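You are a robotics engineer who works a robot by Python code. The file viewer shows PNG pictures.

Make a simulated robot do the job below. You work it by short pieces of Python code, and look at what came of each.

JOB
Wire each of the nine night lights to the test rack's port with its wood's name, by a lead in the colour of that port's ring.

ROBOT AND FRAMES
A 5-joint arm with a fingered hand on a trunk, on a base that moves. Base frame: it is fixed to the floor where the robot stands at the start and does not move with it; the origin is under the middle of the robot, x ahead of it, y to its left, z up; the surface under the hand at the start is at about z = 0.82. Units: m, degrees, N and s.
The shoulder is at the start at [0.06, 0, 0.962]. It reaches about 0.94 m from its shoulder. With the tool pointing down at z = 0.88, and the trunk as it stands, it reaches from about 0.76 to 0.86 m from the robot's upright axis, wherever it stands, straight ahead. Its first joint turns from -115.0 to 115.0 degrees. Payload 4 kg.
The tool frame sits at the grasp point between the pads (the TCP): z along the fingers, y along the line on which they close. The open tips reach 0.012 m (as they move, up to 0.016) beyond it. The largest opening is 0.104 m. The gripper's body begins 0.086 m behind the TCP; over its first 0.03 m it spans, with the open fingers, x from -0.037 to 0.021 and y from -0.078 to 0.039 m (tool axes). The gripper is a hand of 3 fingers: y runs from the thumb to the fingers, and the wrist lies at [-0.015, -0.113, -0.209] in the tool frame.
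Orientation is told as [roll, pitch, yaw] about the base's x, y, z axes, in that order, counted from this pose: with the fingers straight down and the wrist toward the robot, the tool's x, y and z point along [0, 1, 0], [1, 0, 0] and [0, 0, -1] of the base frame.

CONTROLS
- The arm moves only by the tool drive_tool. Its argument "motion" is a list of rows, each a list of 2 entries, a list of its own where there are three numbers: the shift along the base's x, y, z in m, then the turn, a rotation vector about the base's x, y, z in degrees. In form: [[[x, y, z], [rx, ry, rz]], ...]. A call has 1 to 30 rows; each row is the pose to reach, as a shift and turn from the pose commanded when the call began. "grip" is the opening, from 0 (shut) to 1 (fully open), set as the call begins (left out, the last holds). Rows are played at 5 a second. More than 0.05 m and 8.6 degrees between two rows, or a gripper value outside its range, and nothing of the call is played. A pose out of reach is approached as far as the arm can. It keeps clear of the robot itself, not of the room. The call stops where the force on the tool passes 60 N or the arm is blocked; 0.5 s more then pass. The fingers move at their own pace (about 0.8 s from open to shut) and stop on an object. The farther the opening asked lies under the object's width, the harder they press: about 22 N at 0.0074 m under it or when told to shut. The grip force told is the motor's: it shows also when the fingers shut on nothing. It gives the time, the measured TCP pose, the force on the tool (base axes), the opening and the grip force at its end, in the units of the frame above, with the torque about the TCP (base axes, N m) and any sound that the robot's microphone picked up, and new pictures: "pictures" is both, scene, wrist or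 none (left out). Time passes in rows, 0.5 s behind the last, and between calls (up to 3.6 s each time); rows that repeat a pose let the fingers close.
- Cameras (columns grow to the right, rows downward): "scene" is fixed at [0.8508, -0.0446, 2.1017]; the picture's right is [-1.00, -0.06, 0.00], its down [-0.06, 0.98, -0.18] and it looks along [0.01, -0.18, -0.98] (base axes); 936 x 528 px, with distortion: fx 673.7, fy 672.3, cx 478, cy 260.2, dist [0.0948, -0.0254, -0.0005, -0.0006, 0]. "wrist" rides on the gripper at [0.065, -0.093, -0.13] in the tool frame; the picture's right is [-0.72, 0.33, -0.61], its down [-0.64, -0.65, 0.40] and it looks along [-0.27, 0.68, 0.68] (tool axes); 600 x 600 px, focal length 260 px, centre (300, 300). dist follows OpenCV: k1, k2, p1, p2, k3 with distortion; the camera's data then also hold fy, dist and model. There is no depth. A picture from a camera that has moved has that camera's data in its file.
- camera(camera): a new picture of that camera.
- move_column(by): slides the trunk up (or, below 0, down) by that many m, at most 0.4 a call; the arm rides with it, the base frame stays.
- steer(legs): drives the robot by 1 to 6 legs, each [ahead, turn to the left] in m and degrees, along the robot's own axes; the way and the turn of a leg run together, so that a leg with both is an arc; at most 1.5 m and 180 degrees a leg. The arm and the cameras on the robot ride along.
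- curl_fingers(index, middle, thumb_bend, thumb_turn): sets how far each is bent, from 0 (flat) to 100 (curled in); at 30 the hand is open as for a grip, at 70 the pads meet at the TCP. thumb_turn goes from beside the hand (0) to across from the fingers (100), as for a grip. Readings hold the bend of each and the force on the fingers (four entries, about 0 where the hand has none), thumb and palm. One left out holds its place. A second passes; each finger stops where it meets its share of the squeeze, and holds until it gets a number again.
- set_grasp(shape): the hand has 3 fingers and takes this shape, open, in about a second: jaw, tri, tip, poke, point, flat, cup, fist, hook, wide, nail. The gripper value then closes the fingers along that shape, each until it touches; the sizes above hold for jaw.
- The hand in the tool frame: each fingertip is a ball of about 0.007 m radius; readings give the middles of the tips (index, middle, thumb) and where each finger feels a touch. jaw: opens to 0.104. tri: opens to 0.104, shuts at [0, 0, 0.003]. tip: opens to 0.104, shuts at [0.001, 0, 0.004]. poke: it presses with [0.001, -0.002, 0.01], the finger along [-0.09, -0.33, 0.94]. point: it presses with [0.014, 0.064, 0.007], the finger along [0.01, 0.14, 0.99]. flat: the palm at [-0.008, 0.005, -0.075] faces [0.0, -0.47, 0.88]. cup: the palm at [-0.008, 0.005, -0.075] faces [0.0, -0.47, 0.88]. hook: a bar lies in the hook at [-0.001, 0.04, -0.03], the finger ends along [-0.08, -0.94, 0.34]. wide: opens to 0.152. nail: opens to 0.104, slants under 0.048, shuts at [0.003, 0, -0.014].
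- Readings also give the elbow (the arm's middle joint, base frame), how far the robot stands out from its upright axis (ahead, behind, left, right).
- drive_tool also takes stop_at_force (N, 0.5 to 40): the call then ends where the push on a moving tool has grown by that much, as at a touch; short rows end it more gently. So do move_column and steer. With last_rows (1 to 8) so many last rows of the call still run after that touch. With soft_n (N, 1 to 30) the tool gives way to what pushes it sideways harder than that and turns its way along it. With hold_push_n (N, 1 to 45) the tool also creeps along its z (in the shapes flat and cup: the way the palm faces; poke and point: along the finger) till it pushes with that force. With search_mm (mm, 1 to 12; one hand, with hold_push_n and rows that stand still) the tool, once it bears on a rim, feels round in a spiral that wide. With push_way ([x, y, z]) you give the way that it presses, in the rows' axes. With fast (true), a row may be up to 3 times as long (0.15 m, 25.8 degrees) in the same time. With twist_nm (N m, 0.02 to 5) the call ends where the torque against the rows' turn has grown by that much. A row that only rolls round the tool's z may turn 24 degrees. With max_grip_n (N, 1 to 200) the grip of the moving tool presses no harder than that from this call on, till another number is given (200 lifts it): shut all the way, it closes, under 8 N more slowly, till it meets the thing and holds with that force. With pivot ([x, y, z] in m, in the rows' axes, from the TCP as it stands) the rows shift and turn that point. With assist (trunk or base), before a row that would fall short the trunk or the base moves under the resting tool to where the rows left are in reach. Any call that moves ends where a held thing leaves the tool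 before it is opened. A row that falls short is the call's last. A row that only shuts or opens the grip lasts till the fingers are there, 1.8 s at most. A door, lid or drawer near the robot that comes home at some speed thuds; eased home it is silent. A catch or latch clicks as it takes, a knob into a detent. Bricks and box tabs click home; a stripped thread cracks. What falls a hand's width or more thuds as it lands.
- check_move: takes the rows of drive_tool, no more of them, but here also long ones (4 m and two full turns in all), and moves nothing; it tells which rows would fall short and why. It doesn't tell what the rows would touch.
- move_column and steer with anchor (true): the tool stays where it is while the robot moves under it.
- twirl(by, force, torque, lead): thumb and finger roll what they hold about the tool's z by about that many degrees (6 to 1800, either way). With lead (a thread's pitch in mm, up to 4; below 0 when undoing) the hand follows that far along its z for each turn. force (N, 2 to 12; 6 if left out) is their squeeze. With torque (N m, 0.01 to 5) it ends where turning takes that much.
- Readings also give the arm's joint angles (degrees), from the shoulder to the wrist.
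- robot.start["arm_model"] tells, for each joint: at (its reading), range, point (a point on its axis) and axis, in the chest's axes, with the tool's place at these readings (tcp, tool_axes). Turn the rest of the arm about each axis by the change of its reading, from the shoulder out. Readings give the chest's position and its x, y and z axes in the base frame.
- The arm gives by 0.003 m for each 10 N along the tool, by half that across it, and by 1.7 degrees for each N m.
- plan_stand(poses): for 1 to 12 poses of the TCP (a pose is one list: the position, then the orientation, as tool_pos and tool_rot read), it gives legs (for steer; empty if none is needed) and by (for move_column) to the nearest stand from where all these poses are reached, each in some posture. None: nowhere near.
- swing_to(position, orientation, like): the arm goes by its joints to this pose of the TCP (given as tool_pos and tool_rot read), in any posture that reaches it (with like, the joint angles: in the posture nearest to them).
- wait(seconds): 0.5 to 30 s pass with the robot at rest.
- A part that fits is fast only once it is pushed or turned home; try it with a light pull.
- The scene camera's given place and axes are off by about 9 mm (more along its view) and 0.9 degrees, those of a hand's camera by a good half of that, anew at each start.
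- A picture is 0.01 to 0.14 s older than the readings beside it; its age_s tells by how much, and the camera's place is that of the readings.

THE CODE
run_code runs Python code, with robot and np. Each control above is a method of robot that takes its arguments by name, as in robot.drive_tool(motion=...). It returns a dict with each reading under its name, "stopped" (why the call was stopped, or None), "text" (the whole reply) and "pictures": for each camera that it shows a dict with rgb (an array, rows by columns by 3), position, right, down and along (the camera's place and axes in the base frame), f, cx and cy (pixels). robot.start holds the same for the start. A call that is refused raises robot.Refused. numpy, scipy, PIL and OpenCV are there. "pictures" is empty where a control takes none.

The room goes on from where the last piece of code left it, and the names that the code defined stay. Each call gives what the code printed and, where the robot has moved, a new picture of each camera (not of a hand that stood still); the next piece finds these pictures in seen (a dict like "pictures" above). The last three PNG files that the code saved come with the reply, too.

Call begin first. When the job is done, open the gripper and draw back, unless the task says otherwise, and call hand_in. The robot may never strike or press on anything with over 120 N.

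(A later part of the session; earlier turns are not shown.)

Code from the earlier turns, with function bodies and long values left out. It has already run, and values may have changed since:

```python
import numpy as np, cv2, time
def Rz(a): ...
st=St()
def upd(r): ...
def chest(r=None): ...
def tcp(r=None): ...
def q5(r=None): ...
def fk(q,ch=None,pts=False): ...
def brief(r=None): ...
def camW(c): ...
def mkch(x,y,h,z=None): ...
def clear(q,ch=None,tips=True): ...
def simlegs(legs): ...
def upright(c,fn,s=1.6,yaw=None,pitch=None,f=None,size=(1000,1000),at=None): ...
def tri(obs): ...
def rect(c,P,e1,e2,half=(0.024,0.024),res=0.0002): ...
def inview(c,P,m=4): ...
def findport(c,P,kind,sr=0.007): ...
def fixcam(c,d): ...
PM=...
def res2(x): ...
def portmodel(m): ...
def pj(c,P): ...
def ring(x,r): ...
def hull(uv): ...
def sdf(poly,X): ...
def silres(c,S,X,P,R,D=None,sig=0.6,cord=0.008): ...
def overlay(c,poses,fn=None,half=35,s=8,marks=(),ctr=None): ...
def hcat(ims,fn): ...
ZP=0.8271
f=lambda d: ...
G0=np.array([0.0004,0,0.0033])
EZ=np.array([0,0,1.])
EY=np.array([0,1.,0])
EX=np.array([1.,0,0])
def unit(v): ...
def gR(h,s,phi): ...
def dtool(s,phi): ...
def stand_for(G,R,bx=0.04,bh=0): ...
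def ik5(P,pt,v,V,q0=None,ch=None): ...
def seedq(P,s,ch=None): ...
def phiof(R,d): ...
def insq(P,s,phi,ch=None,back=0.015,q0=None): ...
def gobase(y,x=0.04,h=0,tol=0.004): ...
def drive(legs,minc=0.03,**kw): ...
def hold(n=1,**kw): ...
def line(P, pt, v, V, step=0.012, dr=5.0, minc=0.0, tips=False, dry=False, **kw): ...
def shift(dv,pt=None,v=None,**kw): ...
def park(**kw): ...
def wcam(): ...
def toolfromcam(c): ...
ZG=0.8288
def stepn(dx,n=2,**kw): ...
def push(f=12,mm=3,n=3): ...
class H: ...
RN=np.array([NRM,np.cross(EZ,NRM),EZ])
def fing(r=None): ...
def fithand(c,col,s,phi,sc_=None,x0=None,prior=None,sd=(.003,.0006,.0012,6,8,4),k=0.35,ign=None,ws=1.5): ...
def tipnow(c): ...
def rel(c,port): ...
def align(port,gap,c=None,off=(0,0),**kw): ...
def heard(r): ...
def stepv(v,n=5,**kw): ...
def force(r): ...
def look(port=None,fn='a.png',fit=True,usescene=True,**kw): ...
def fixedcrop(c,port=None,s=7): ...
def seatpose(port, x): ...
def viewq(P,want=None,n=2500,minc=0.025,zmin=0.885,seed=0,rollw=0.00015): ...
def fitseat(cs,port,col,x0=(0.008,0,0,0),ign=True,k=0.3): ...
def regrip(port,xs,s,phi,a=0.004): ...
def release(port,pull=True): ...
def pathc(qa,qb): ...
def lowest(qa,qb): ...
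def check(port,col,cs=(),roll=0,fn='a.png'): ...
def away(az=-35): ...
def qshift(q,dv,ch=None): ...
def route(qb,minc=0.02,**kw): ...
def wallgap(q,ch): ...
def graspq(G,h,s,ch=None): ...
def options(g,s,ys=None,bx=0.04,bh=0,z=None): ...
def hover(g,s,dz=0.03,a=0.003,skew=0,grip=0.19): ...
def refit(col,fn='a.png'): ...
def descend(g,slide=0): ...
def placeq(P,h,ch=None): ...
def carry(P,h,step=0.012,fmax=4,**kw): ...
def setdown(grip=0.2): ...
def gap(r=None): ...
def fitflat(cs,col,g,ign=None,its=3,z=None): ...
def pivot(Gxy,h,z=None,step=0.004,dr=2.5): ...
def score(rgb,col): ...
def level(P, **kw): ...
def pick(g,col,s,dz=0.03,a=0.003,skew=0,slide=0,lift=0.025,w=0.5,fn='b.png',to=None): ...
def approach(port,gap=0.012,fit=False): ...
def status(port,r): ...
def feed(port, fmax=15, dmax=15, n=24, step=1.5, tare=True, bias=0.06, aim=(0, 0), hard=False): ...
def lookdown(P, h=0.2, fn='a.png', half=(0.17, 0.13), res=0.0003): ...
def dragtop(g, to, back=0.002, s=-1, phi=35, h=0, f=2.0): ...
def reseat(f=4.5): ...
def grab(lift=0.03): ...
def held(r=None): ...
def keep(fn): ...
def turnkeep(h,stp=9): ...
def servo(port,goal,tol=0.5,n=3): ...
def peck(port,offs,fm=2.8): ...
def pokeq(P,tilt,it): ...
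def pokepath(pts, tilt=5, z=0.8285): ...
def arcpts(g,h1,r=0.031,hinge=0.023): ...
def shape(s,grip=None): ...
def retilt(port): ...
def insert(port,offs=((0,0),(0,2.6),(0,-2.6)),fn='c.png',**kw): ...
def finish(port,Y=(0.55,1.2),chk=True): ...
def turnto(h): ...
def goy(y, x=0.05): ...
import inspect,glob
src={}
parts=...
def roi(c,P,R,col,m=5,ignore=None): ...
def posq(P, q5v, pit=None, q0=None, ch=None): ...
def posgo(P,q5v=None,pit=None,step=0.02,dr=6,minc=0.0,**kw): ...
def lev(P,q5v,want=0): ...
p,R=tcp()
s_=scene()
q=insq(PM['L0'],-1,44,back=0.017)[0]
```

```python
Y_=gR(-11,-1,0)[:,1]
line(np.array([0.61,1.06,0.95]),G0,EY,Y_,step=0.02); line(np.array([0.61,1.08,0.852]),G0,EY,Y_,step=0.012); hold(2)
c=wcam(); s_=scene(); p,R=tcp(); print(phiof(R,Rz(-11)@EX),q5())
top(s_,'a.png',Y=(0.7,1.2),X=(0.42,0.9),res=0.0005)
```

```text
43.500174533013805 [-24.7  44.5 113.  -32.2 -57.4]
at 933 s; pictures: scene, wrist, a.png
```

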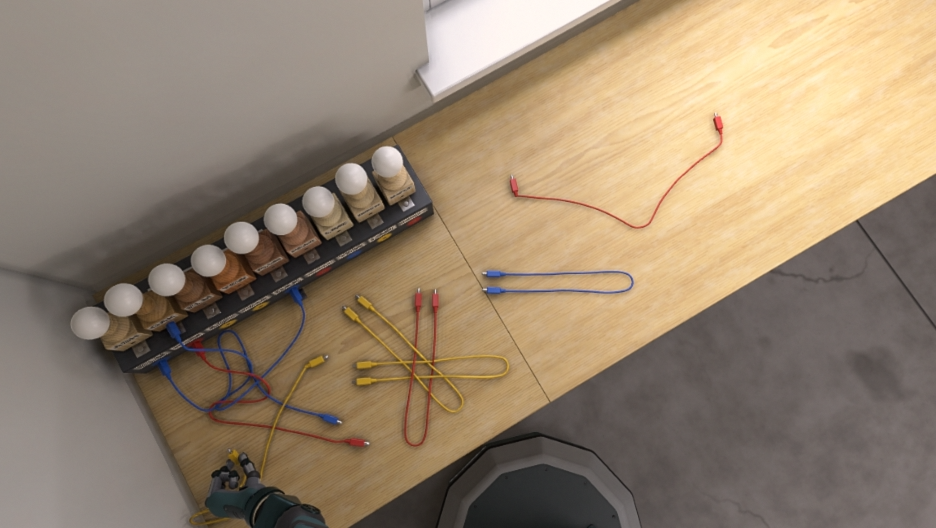

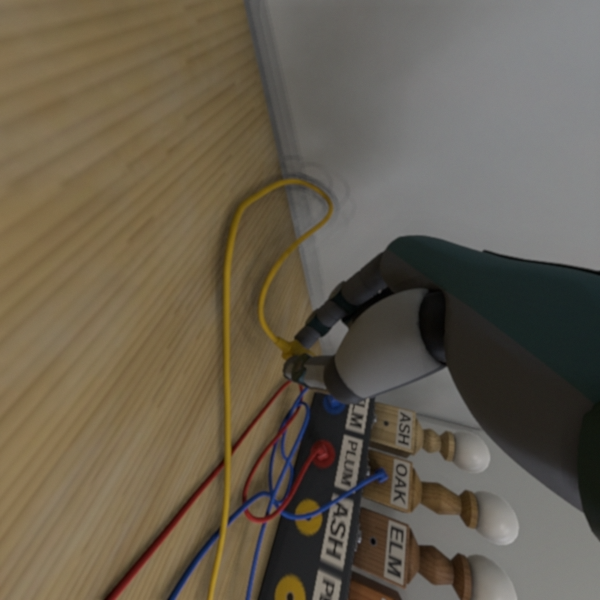

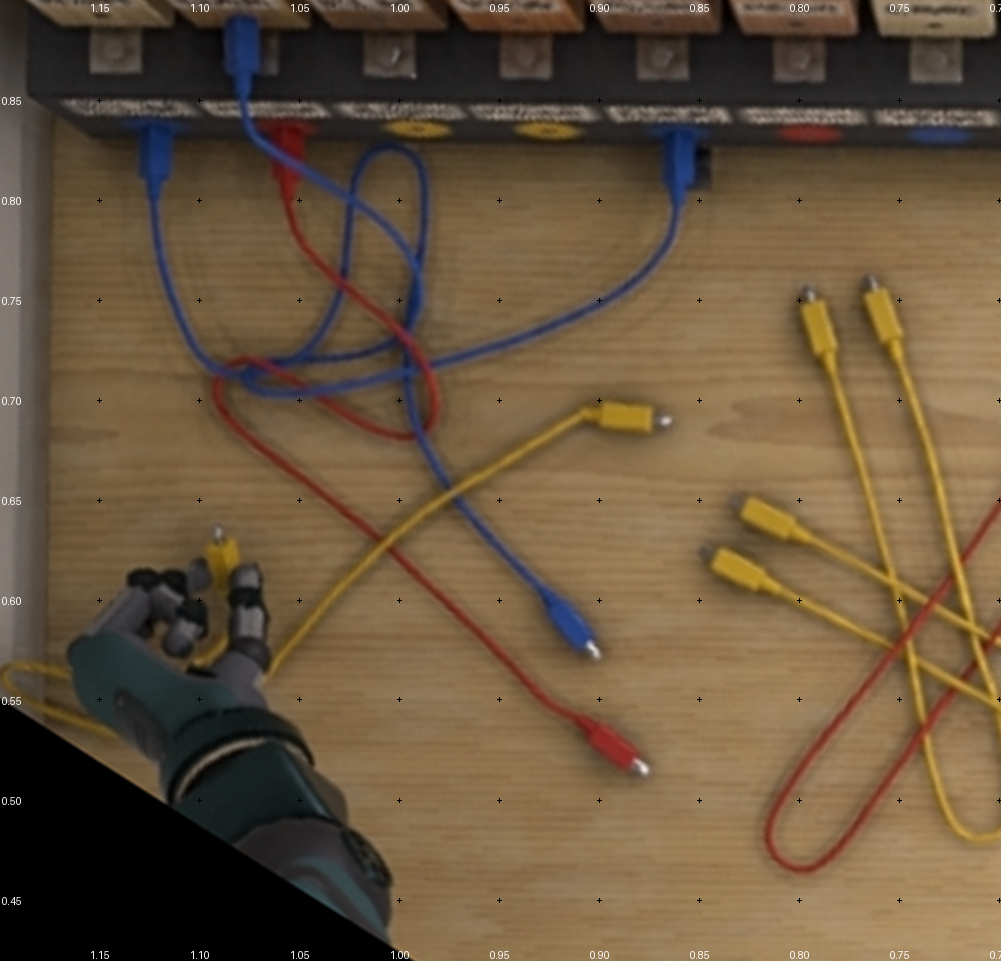

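```python
H.phi=43.5; reseat()
ok=grab(0.025); print(ok,H.x); H.xp=H.x.copy()
c,xh=look(None,fn='b.png',prior=H.xp,sd=(.002,.001,.0008,8,8,5))
```

```text
STOPPED stopped in row 5: the force on the tool changed by as much as was asked; the commanded pose now lies on the row's line, as far along as the tool got
reseat 7 [0.6106 1.0813 0.8276]
  w 0.0092 g 2.3 ff 2.4 1.8 tips [0.0009, 0.0089, 0.0026] [0.0003, -0.0123, 0.0033] touch [[0.0022, 0.0079, 0.0073], None, [0.0006, -0.0069, 0.004]] F [ 0.2 -0.3  2.5]
  w 0.0085 g 12.2 ff 9.8 9.8 tips [0.0006, 0.0091, 0.0026] [0.0009, -0.0098, 0.002] touch [[0.001, 0.007, 0.0027], None, [0.0012, -0.0043, 0.0012]] F [-0.1  0.6 -0.1]
True [ 0.0021  0.     -0.0005  0.      0.      0.    ]
a,l,u [ 2.9  0.9 -3.7] r,p,y [-3.9  4.2 -1.4] 0.149
at 945 s; pictures: scene, wrist, b.png
```

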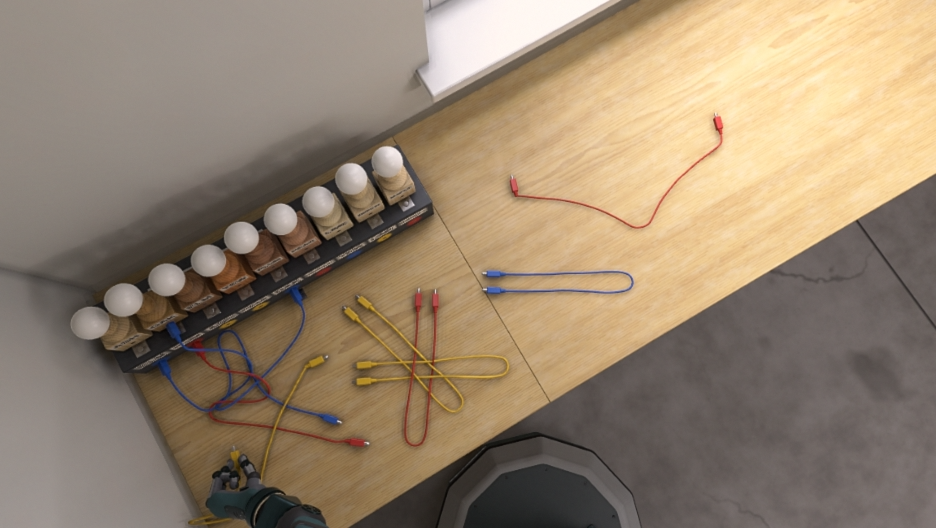

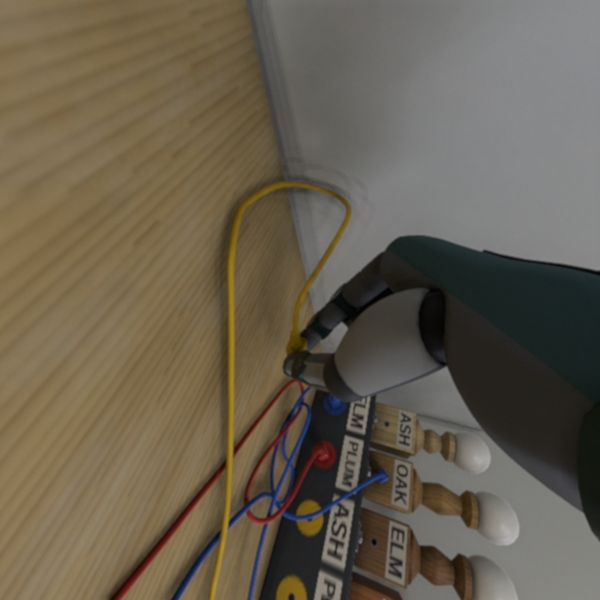

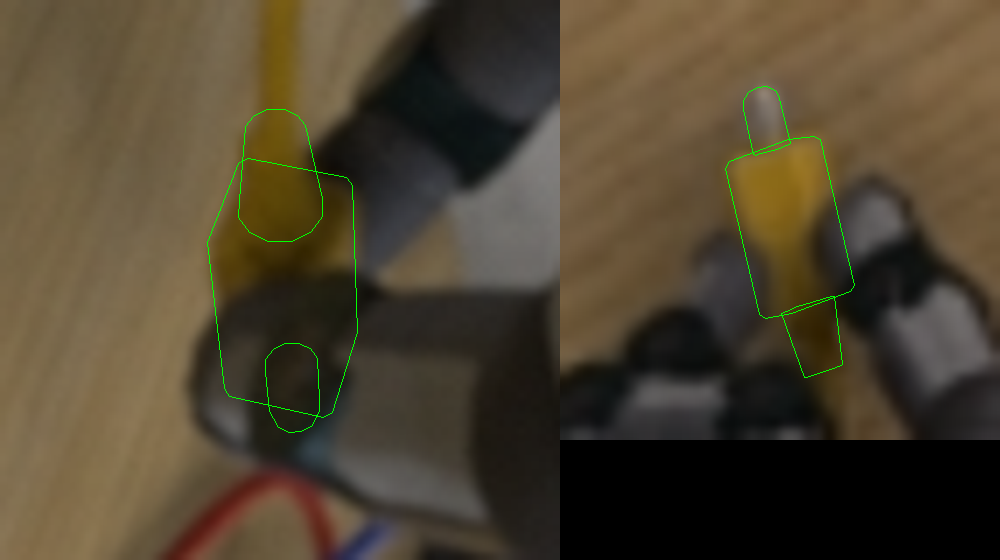

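```python
H.x=xh.copy(); H.x[2]=-0.003; H.x[4]=2.5; H.x[1]=0.0005; cref=c
carry([0.70,1.07,0.93],-6); carry([0.79,1.095,0.94],0)
approach('L0',0.014); hold(2)
c,x2=look('L0',prior=H.x,sd=(.002,.001,.0008,8,6,4))
```

```text
carried F [-0.2  1.6  0.5] w 0.007 
carried F [-0.9  0.6 -0.6] w 0.007 
at port q [-18.4  65.8  46.5  26.9 -84.4] roll 24
  w 0.007 g 11.8 ff 10.1 9.9 tips [0.0024, 0.0093, 0.0034] [0.0028, -0.0104, 0.003] touch [[0.0028, 0.0074, 0.004], None, [0.0035, -0.006, 0.0024]] F [-0.5 -0.9 -0.6]
a,l,u [ 6.6  3.3 -6.9] r,p,y [  8.3  -3.2 -18.3] 0.221
tip [-10.8  -4.4  -0.3] yaw,pitch [-13.4  11.8] ['P2', 'L2']
at 952 s; pictures: scene, wrist, a.png
```

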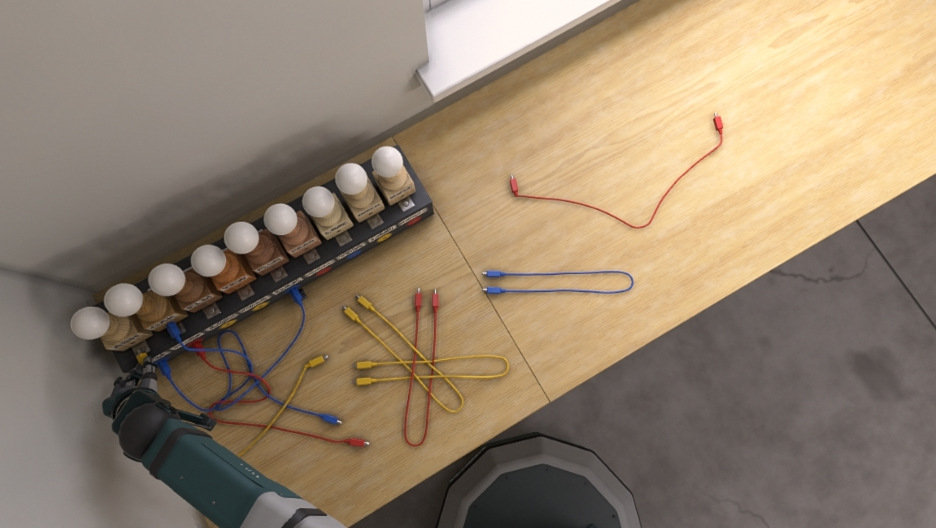

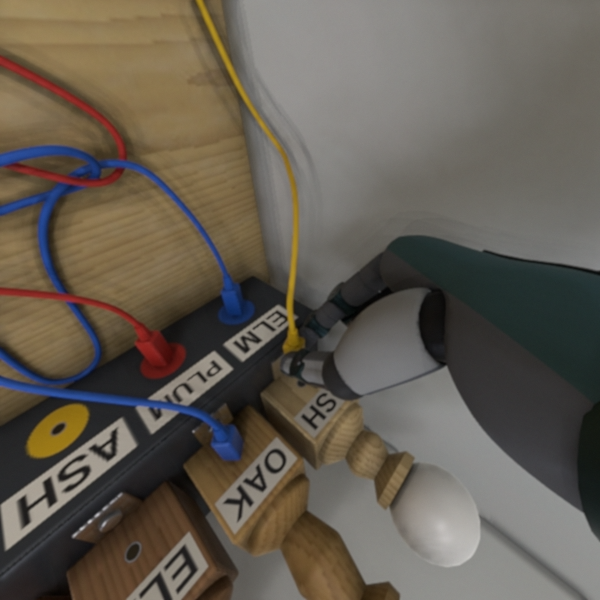

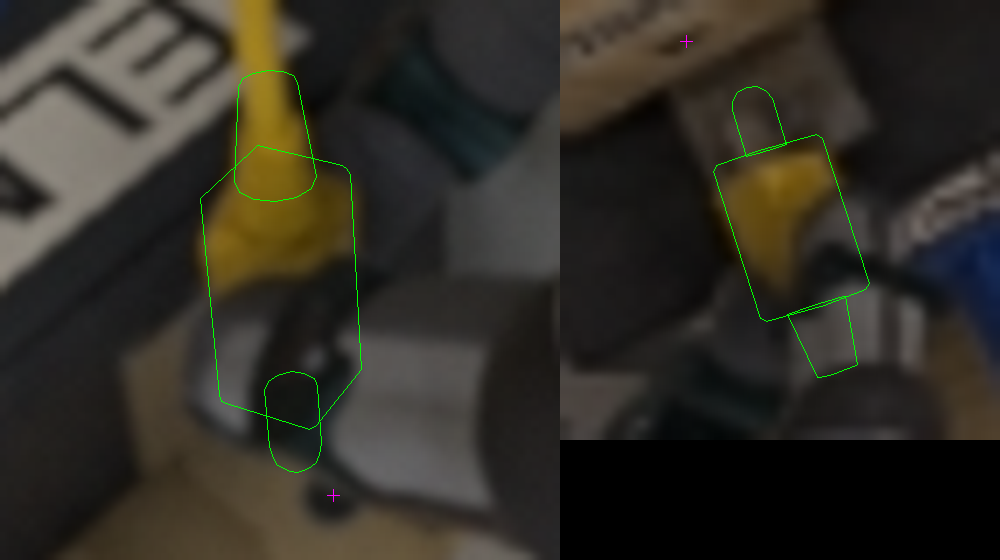

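```python
c,_=look('L0',fit=False); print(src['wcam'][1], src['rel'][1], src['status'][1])
```

```text
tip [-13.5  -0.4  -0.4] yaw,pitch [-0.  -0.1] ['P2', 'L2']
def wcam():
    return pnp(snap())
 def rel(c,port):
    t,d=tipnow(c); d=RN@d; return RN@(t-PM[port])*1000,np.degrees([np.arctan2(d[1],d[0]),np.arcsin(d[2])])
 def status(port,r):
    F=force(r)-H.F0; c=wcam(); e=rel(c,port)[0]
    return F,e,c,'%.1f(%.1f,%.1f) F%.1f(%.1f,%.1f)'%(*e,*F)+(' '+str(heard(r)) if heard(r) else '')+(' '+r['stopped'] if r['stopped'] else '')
at 952 s; pictures: a.png
```

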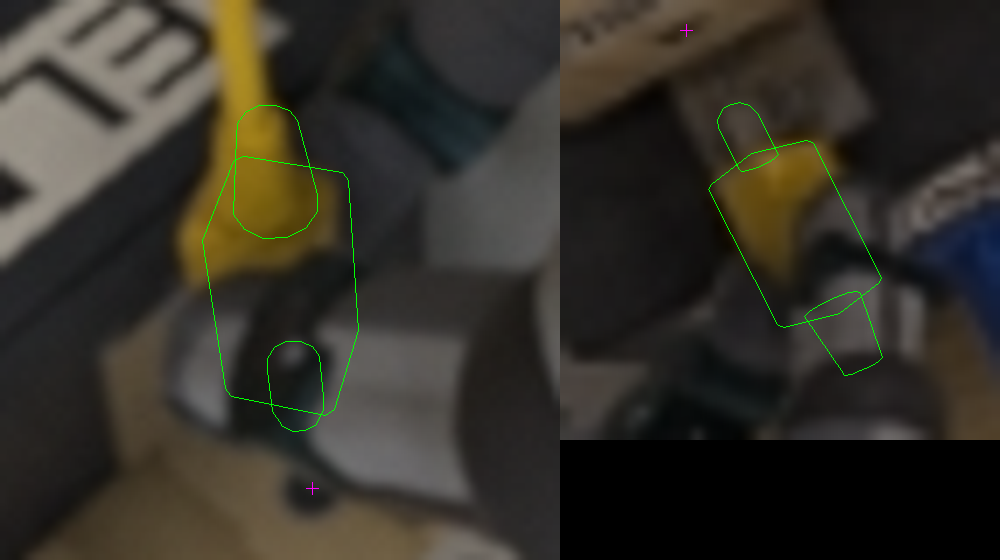

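```python
code='''
def roi(c,P,R,col,m=5,ignore=None):
    pp=parts(cord=0.003); uv=pj(c,P+np.vstack(pp[:3])@R.T); Hh,W=c['rgb'].shape[:2]; mm=m+5
    x0,y0=np.floor(uv.min(0)-mm).astype(int); x1,y1=np.ceil(uv.max(0)+mm).astype(int)
    yy,xx=np.mgrid[max(y0,0):min(y1,Hh),max(x0,0):min(x1,W)]; X=np.c_[xx.ravel(),yy.ravel()]
    if len(X)==0: return X,np.zeros(0)
    d=np.min([sdf(hull(pj(c,P+p@R.T)),X) for p in pp[:2]],0); k=d<m
    if ignore is not None: k&=~ignore[X[:,1],X[:,0]].astype(bool)
    px=c['rgb'][X[:,1],X[:,0]]
    if col!='y' or not k.any() or P[1]>0.6 or not GLARE: return X[k],score(px[k],col)
    f=px.astype(float); v=(f[:,1]-f[:,2])/(f.sum(1)+20); b=(d>3)&(v>0.04)&(v<0.17)
    bg=np.median(v[b]) if b.sum()>20 else 0.09
    top_=np.percentile(v[d<-1],25) if (d<-1).sum()>8 else 0.22
    lo=bg+0.015; hi=np.clip(top_,lo+0.04,lo+0.11)
    return X[k],np.clip((v[k]-lo)/(hi-lo),0,1)
GLARE=False
def tipsm(): return np.array(st.r['fingertips'])[[0,2]].mean(0)
def mark(): H.tm=tipsm()
def follow():
    # carry the in-hand estimate along with the fingertips' play
    t=tipsm(); H.x=H.x+np.r_[gR(0,H.s,H.phi)@(t-H.tm),0,0,0]; H.tm=t; print('follow',showx(H.x))
'''
exec(code); open('/workdir/lib34.py','a').write(code)
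H.tm=np.array([0.00075,-0.00035,0.0023]); follow()
c,x2=look('L0',prior=H.x,sd=(.0015,.0007,.0008,6,4,3),usescene=False)
```

```text
follow a,l,u [ 2.2  0.3 -4.9] r,p,y [-3.9  2.5 -1.4]
a,l,u [ 2.8 -1.3 -4.8] r,p,y [ -9.2  -0.1 -14.1] 0.146
tip [-14.1  -7.    1.6] yaw,pitch [-10.7   7.4] ['P2', 'L2']
at 952 s; pictures: a.png
```

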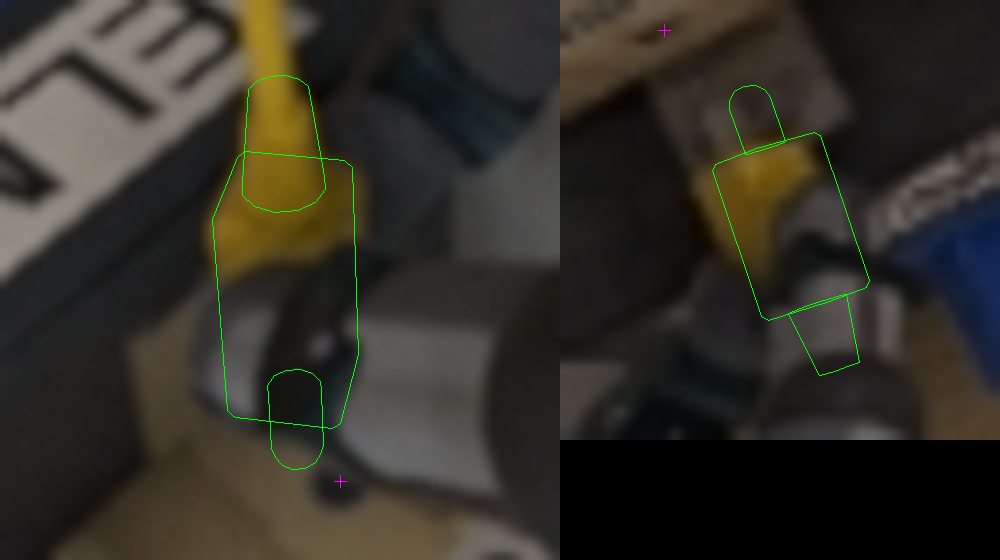

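```python
H.x[2]=-0.0044
ok=insert('L0',offs=((0,0),(0,-2.6),(0,2.6)))
```

```text
(0, 0) -0.0(0.0,-0.2) F-0.1(-0.0,-0.1) | 0.4(-0.0,-0.5) F-1.4(0.4,-0.2) | 1.6(-0.4,0.1) F-1.4(0.6,-0.2) | 3.9(0.3,0.8) F-3.4(0.6,-0.5)
3.8(0.4,-0.1) F-3.5(0.9,-0.8) | 4.4(0.4,0.0) F-5.3(1.4,-0.7) | 5.3(0.6,0.2) F-8.0(1.2,-0.4) | 5.8(0.4,0.0) F-9.3(1.4,-0.1) | 7.3(-0.6,-0.0) F-9.4(1.2,-0.7) | 9.5(-0.8,-0.7) F-7.7(0.8,0.4) {'heard': 'snap'} | 9.8(-0.0,-0.2) F-10.6(0.6,-1.2)
  w 0.0056 g 22.4 ff 22.5 20.8 tips [0.0019, 0.0076, 0.003] [0.0011, -0.0106, 0.0023] touch [[0.002, 0.0066, 0.0033], None, [0.0008, -0.0059, 0.0033]] F [-10.7   0.7  -1.1]
SNAP
at 969 s; pictures: scene, wrist, c.png
```

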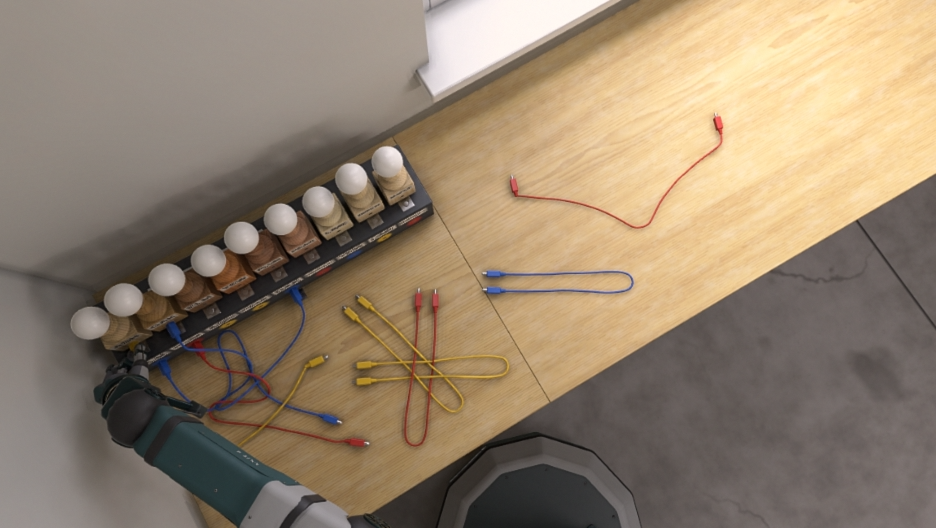

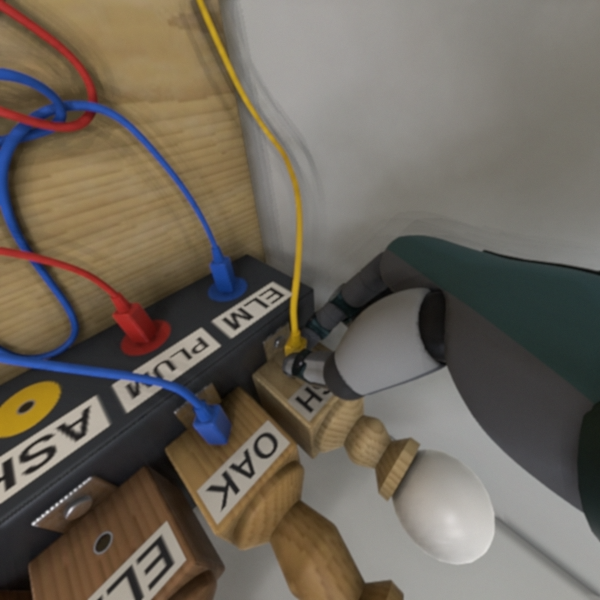

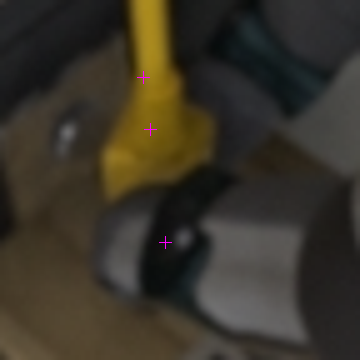

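```python
code='''
def release(port,pull=True):
    F=force(st.r)-H.F0
    for k in range(8):
        if F[0]>-1.5: break
        r=stepv([max(F[0]*0.45,-3.5),*np.clip(F[1:]*0.3,-.6,.6)],4); F=force(r)-H.F0
    if pull:
        for k in range(3):
            if F[0]>1.5: break
            r=stepv([-1.0,0,0],4); F=force(r)-H.F0
        print('light pull',F.round(1),heard(r) if k else '')
    r=hold(3,grip=0.19)
    if heard(r): print(heard(r))
    p,R=tcp(); back=R@(0.8*gR(0,H.s,H.phi).T@EZ-0.3*dtool(H.s,H.phi)); b2=unit(back+EZ-0.5*NRM)
    if PM[port][1]>1.08: back[1]=min(back[1],0.12); back=back-0.3*NRM; b2=unit(EZ-0.6*NRM-0.2*RN[1])
    shift(0.018*back,v=dtool(H.s,H.phi),step=0.006,minc=-0.004,stop_at_force=6); shift(b2*0.03,v=dtool(H.s,H.phi),step=0.015,minc=-0.004)
    return wcam()
'''
exec(code); open('/workdir/lib34.py','a').write(code)
print(clear(q5(),chest(),False))
L=finish('L0')
```

```text
(0.0072, 'side', 13)
10.0(-0.0,-0.8) F-12.0(0.8,-0.4)
light pull [ 3.1  0.5 -0.6] {}
L0 depth 9.7 roll -26 pitch -3.5 yaw -0.1 0.227
0 r 0.5275 0.8945 -128 0.94 | 1 r 0.6934 0.6705 -33 0.9 | 2 r 0.6751 0.6440 -30 0.8 | 3 r 0.8068 1.0563 11 0.69 | 4 y 0.6394 0.8151 64 0.91 | 5 y 0.7402 0.7593 21 0.9 | 6 y 0.7344 0.7913 18 0.89 | 7 y 0.6919 0.8887 -93 0.89 | 8 y 0.6144 0.8305 63 0.88 | 9 b 0.5884 0.9154 -141 0.93 |
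at 990 s; pictures: scene, wrist, a.png, b.png
```

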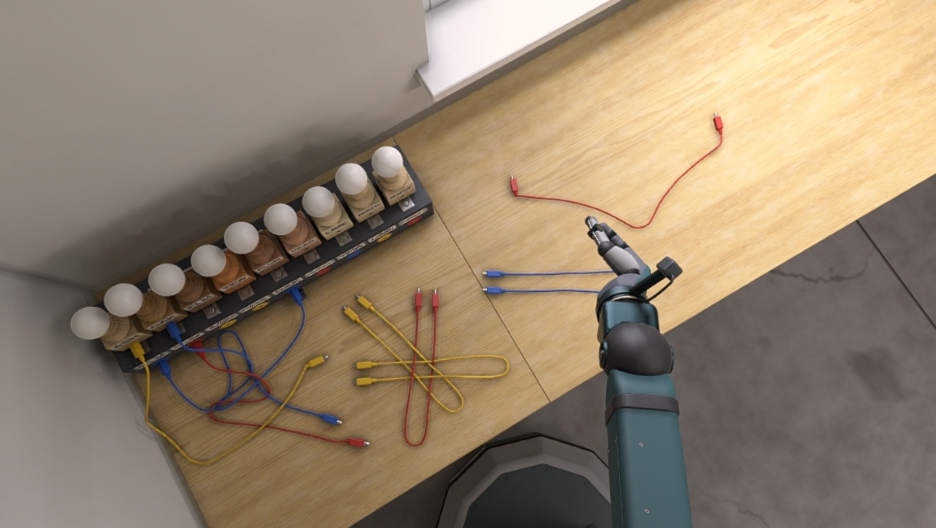

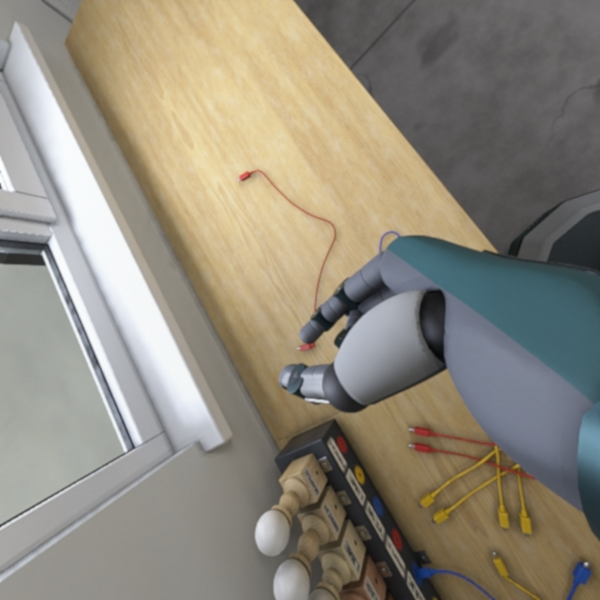

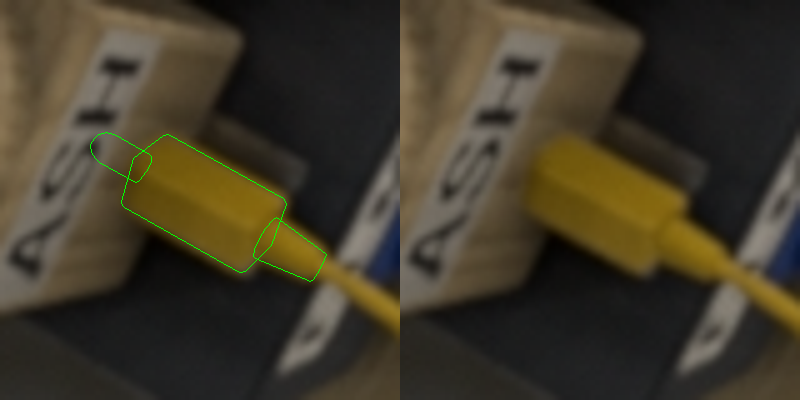

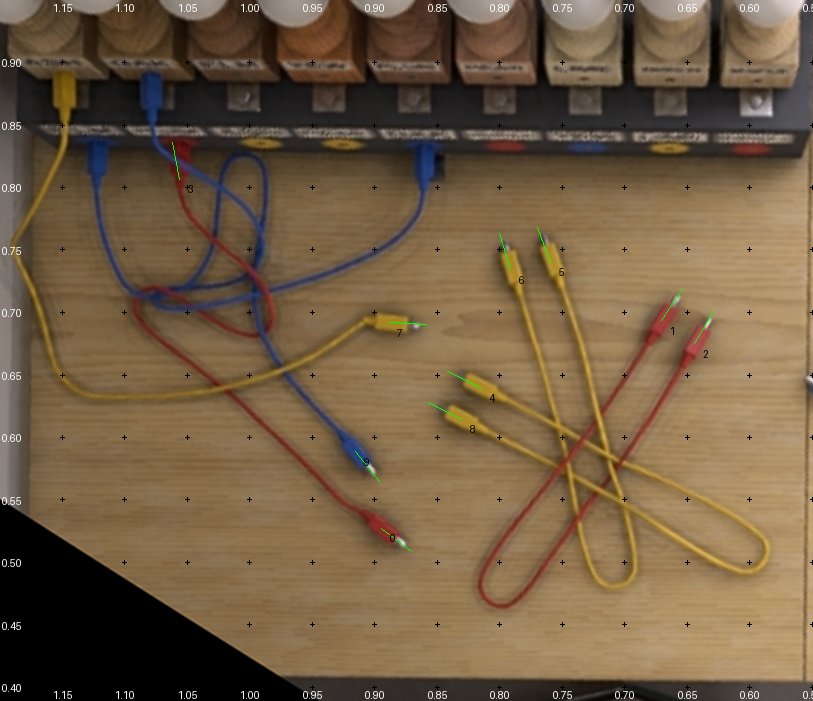

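```python
g=L[7][1]; options(g,-1)
for h in(-45,-40,-35,-30): print(h,graspq(np.r_[0.695,0.893,ZG],h,-1))
for phi in(30,36,42):
    q,e=insq(PM['P2'],-1,phi,back=0.017); print(phi,q.round(0),e<1e-4,clear(q,chest(),False),round(np.degrees(np.arcsin(-fk(q)[1][2,1]))))
hover(g,-1); g2=refit('y')
```

```text
None (array([ -0.,  46., 105.,  -9.,  20.]), np.float64(-12.3), (0.0161, 'bench', 10))
-45 (array([ -4.1649,  45.9733, 105.6814, -15.045 , -37.1504]), np.float64(24.507040934836468))
-40 (array([ -4.5736,  46.0902, 107.662 , -19.8939, -43.6122]), np.float64(29.8221366792642))
-35 (array([ -4.9874,  46.5569, 110.0135, -26.3718, -50.4548]), np.float64(36.081812314444704))
-30 (array([ -5.4104,  47.7645, 112.6577, -35.2478, -57.9285]), np.float64(43.836941618163486))
30 [-10.  68.  50.  37. -84.] True (0.01, 'rack2', 12) 30
36 [-10.  64.  59.  26. -87.] True (0.0137, 'rack2', 12) 30
42 [-11.  62.  66.  17. -91.] True (0.0173, 'rack2', 12) 30
hover [ -1.  42. 106.  -6.  20.] phi -12.5
refit [  0.6916   0.8874 -94.8954] d [-0.3 -1.3 -1.4] 0.312 6
at 996 s; pictures: scene, wrist, a.png
```

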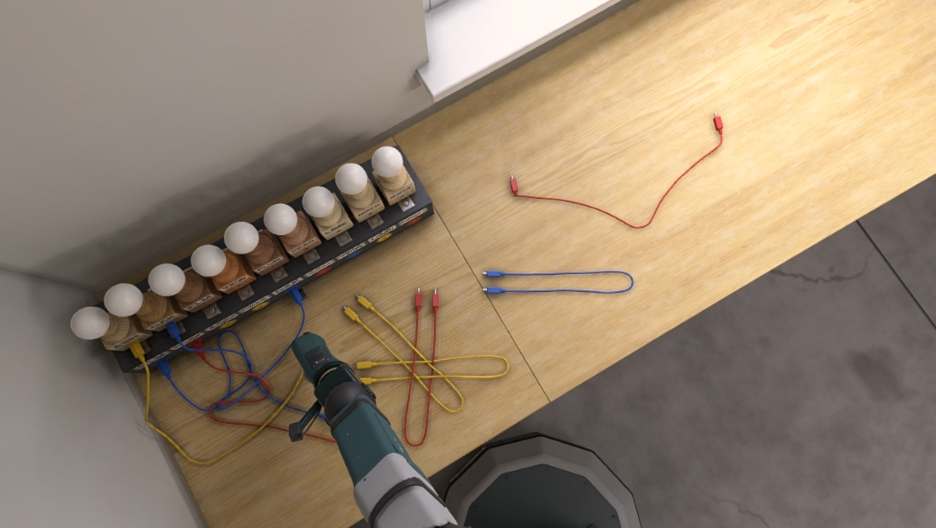

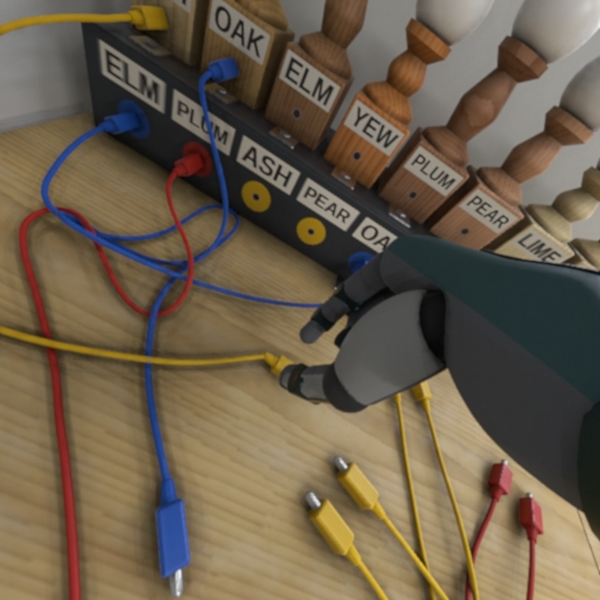

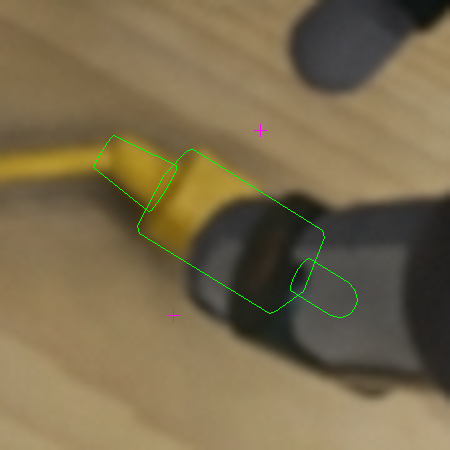

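```python
code='''
def take(g,to,lift=0.025,slide=0,usescene=True):
    if descend(g,slide)>0.0018: print('stopped high'); return False
    if to:
        hold(3,grip=0,max_grip_n=6)
        for xy,h in to: pivot(xy,h,z=0.8294)
    ok=grab(lift); H.xp=H.x.copy(); mark()
    if ok: H.c,H.xh=look(None,fn='b.png',prior=H.xp,sd=(.002,.001,.0008,8,6,4),usescene=usescene)
    return ok
'''
exec(code); open('/workdir/lib34.py','a').write(code)
take(0.7*H.g+0.3*g2,[([0.694,0.892],-62),([0.697,0.894],-33)])
```

```text
down k 5 err along,left,up [-0.9  0.5  0.4] [0.0, 0.2, 0.0, 0.0, 1.6, 0.0]
pivot phi 10.0 [0.6938 0.8935 0.8292]
  w 0.0092 g 5.7 ff 6.1 7.0 tips [0.0004, 0.0101, 0.0038] [0.0008, -0.0134, 0.0036] touch [[0.0004, 0.0054, 0.0042], None, [0.0014, -0.0082, 0.0041]] F [ 0.6 -0.2  1.2]
pivot phi 39.2 [0.696  0.8933 0.829 ]
  w 0.0085 g 5.6 ff 6.3 5.4 tips [0.0004, 0.0101, 0.0038] [-0.001, -0.0121, 0.0023] touch [[0.0015, 0.0058, 0.0052], None, [-0.0007, -0.0071, 0.0029]] F [-0.6  0.7  3.9]
  w 0.006 g 5.5 ff 5.1 5.0 tips [0.0009, 0.0097, 0.0039] [0.0002, -0.0132, 0.0031] touch [[0.0007, 0.0045, 0.0039], None, [-0.0002, -0.0073, 0.0034]] F [ 0.8 -0.4 -0.2]
a,l,u [ 5.9 -1.9  0.2] r,p,y [  2.4 -21.5  -4.6] 0.158
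at 1012 s; pictures: scene, wrist, b.png
```

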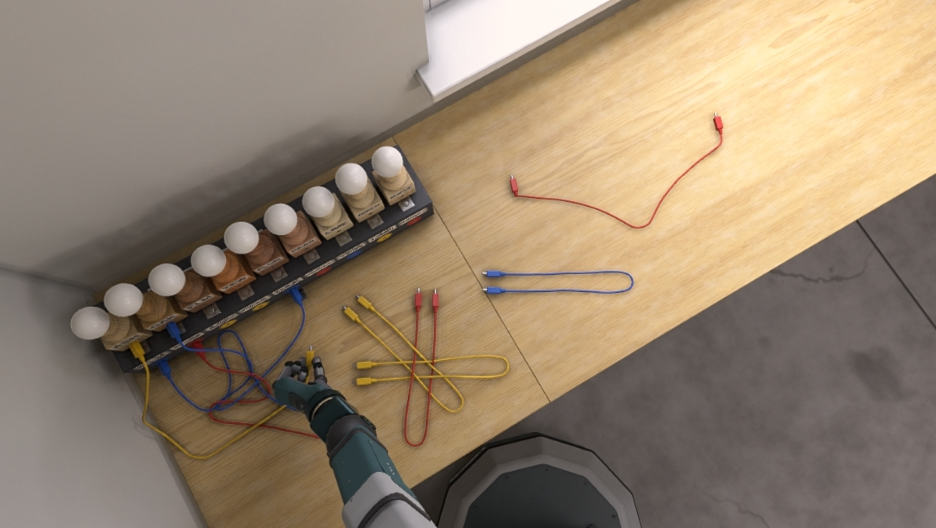

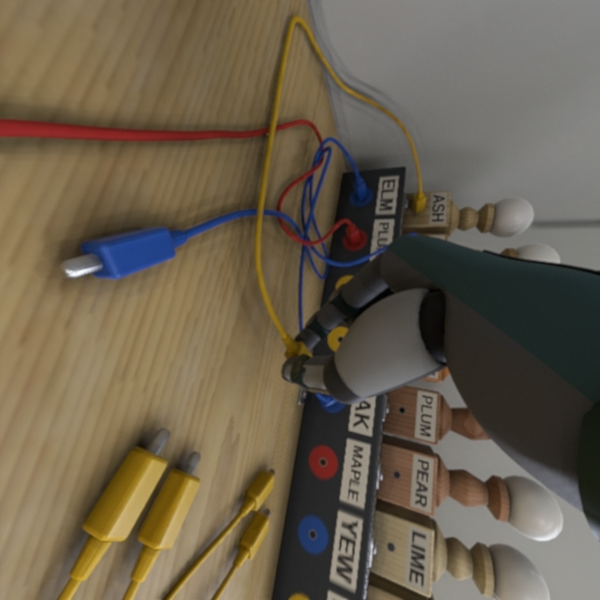

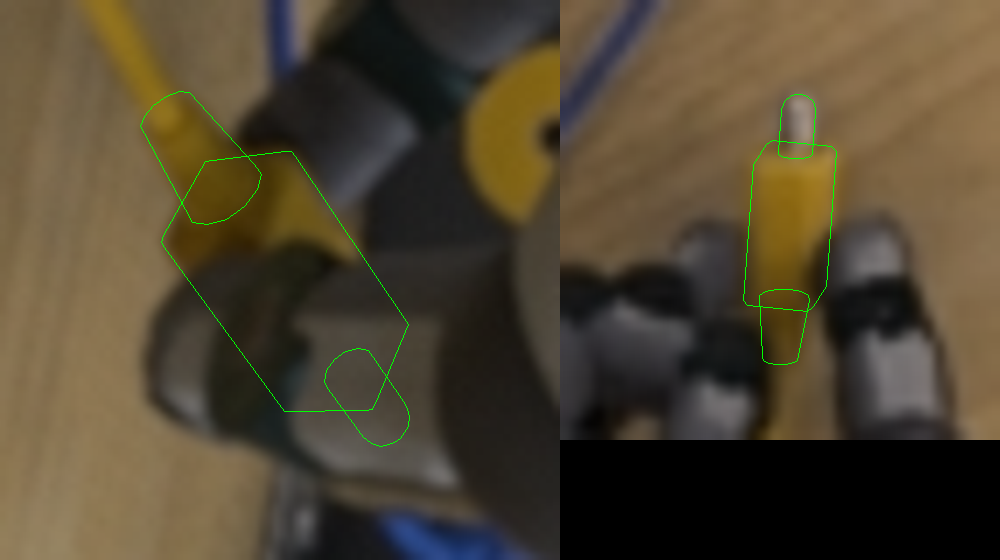

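```python
reseat(); ok=grab(0.025); H.xp=H.x.copy(); mark(); print(showx(H.xp))
H.c,H.xh=look(None,fn='b.png',prior=H.xp,sd=(.002,.001,.0008,8,6,4))
```

```text
reseat 5 [0.6961 0.8932 0.8296]
  w 0.0077 g 2.6 ff 7.9 4.0 tips [0.0011, 0.0094, 0.0042] [-0.0004, -0.0131, 0.0029] touch [[0.0014, 0.0095, 0.0087], None, [-0.0002, -0.0092, 0.0059]] F [ 1.5 -0.7  7. ]
  w 0.0063 g 5.0 ff 6.0 6.0 tips [0.0011, 0.0094, 0.0042] [0.0008, -0.0116, 0.0034] touch [[0.0024, 0.0053, 0.0043], None, [0.0008, -0.0075, 0.0029]] F [ 0.2 -0.1  0.2]
a,l,u [ 3.9  0.  -2.5] r,p,y [0. 0. 0.]
a,l,u [ 6.2 -1.  -0.9] r,p,y [  2.4 -12.3  -3.3] 0.174
at 1021 s; pictures: scene, wrist, b.png
```

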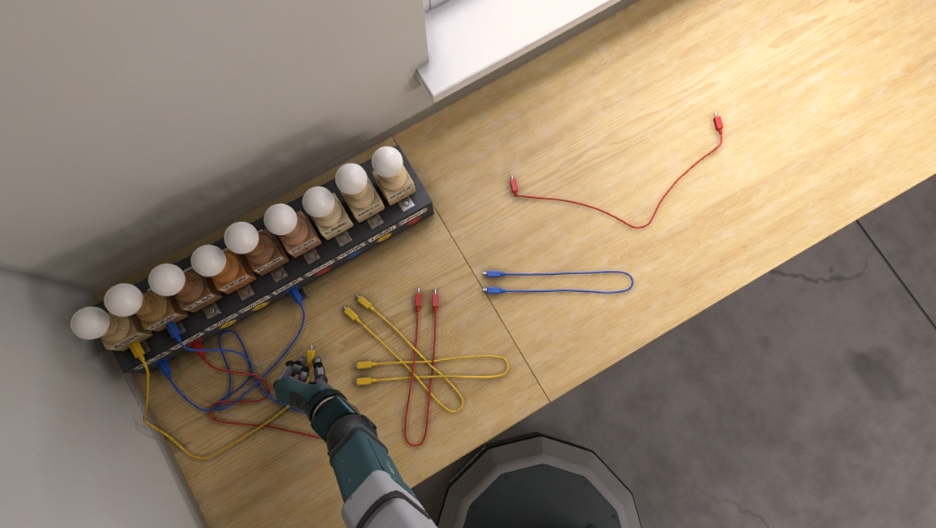

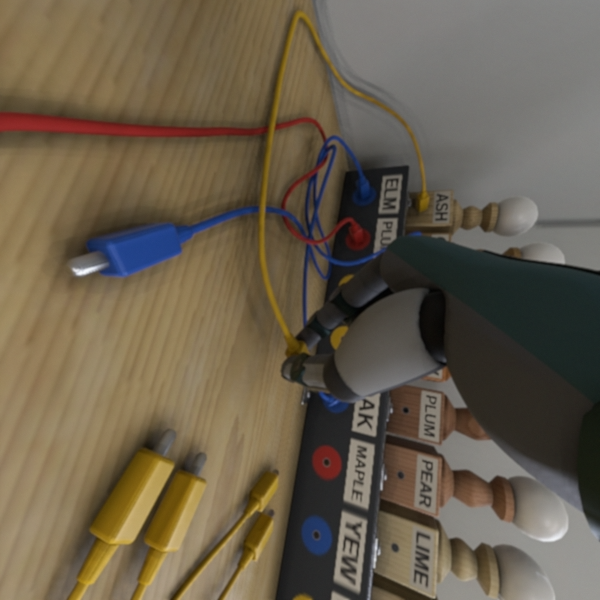

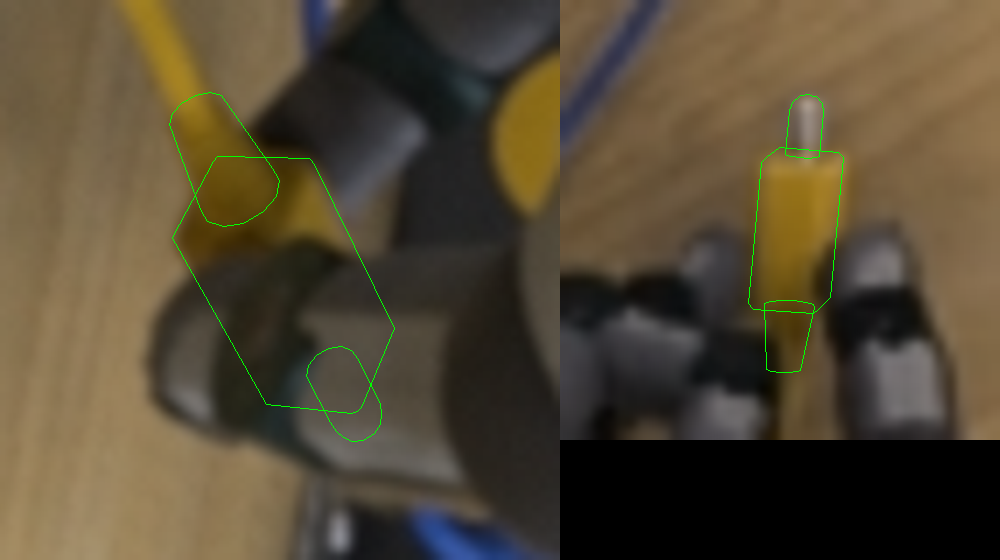

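```python
code='''
def repinch(fw=0.0,grip=0.16):
    p,R=tcp(); G=p+R@G0; d=R@dtool(H.s,H.phi); d[2]=0; d=unit(d)
    shift([0,0,0.8315-G[2]],step=0.005,stop_at_force=3); hold(3,grip=grip)
    if fw: shift(fw*d,step=0.003,minc=-0.003)
    for k in range(8):
        r=stepv([0,0,-0.8],2)
        if max(r['finger forces'])>0.7 and force(r)[2]>0.7: break
    p,R=tcp(); G=p+R@G0; print('repinch',k,G.round(4)); H.phi=phiof(R,d); H.x=np.r_[H.x[0]-fw,0,ZP-G[2],0,0,0]
def grab(lift=0.03):
    hold(5,grip=0,max_grip_n=12); shift([0,0,0.008],step=0.004)
    r=shift([0,0,lift-0.008],step=0.008); fing(); return held()
'''
exec(code); open('/workdir/lib34.py','a').write(code)
H.x=H.xh.copy(); repinch(0.003); ok=grab(0.025); H.xp=H.x.copy(); mark(); print(showx(H.xp))
H.c,H.xh=look(None,fn='b.png',prior=H.xp,sd=(.002,.001,.0008,8,6,4))
```

```text
repinch 2 [0.6982 0.8919 0.8289]
  w 0.0063 g 6.0 ff 5.6 5.6 tips [0.0003, 0.0101, 0.0035] [-0.0001, -0.0105, 0.0027] touch [[0.0009, 0.0071, 0.0044], None, [-0.0005, -0.0058, 0.0044]] F [0.  0.6 0.2]
a,l,u [ 3.2  0.  -1.8] r,p,y [0. 0. 0.]
a,l,u [ 4.1 -0.3 -1.7] r,p,y [12.6 -1.3 -6.4] 0.197
at 1030 s; pictures: scene, wrist, b.png
```

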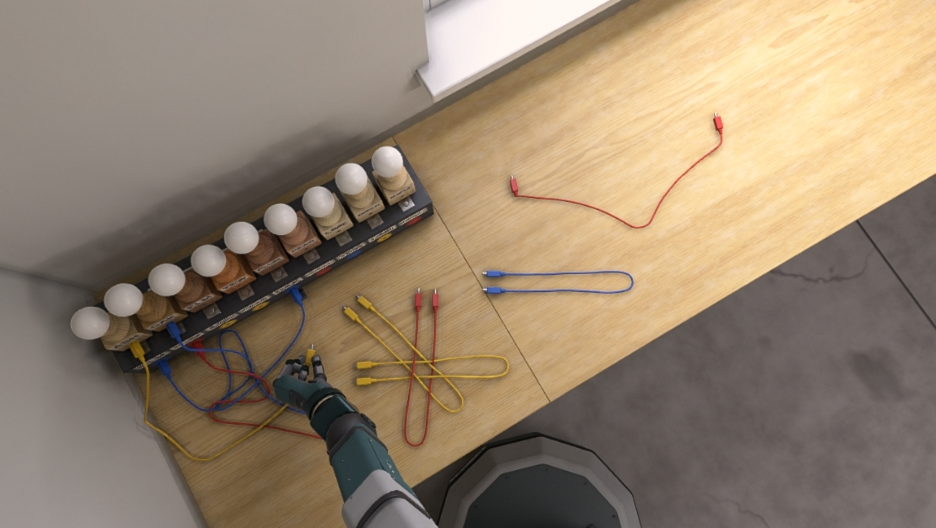

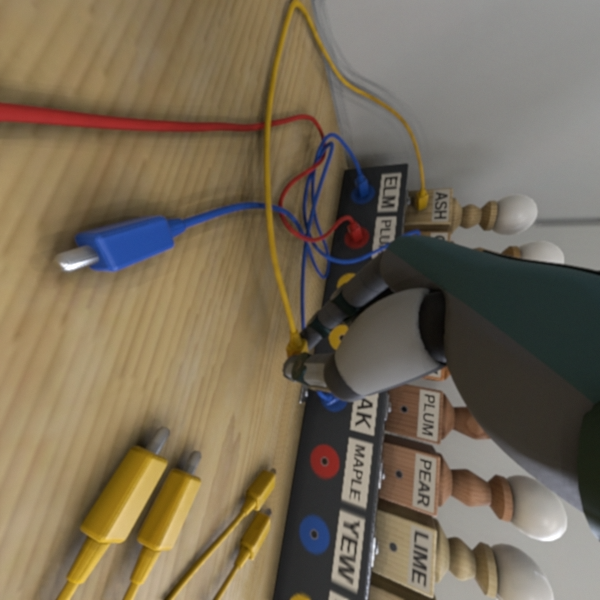

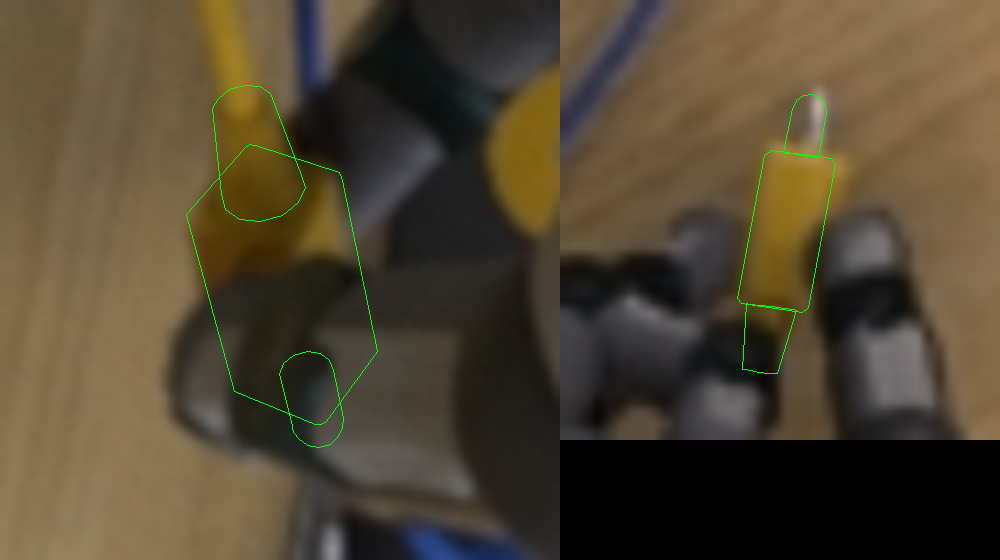

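```python
for f in(13,15,18):
    hold(4,grip=0,max_grip_n=f); print(f,end=''); fing()
    if st.r['grip_force']>10: break
mark(); H.c,H.xh=look(None,fn='b.png',prior=H.xp,sd=(.002,.001,.0008,8,6,4))
```

```text
13  w 0.0063 g 6.0 ff 5.6 5.5 tips [0.0003, 0.0101, 0.0035] [-0.0001, -0.0105, 0.0027] touch [[0.0019, 0.0077, 0.0039], None, [0.0001, -0.0061, 0.0041]] F [-0.3  0.   0. ]
15  w 0.0058 g 7.3 ff 6.7 6.7 tips [0.0003, 0.0101, 0.0035] [-0.0001, -0.0105, 0.0027] touch [[0.0008, 0.0069, 0.0044], None, [0.0006, -0.0061, 0.0035]] F [ 0.   0.2 -0.4]
18  w 0.0069 g 7.7 ff 8.3 8.4 tips [0.0003, 0.0101, 0.0035] [-0.0001, -0.0105, 0.0027] touch [[0.0009, 0.0058, 0.004], None, [-0.0007, -0.0057, 0.0038]] F [-0.2  0.1 -0.1]
a,l,u [ 3.9 -0.5 -1.8] r,p,y [12.6 -1.  -6.2] 0.187
at 1033 s; pictures: scene, wrist, b.png
```

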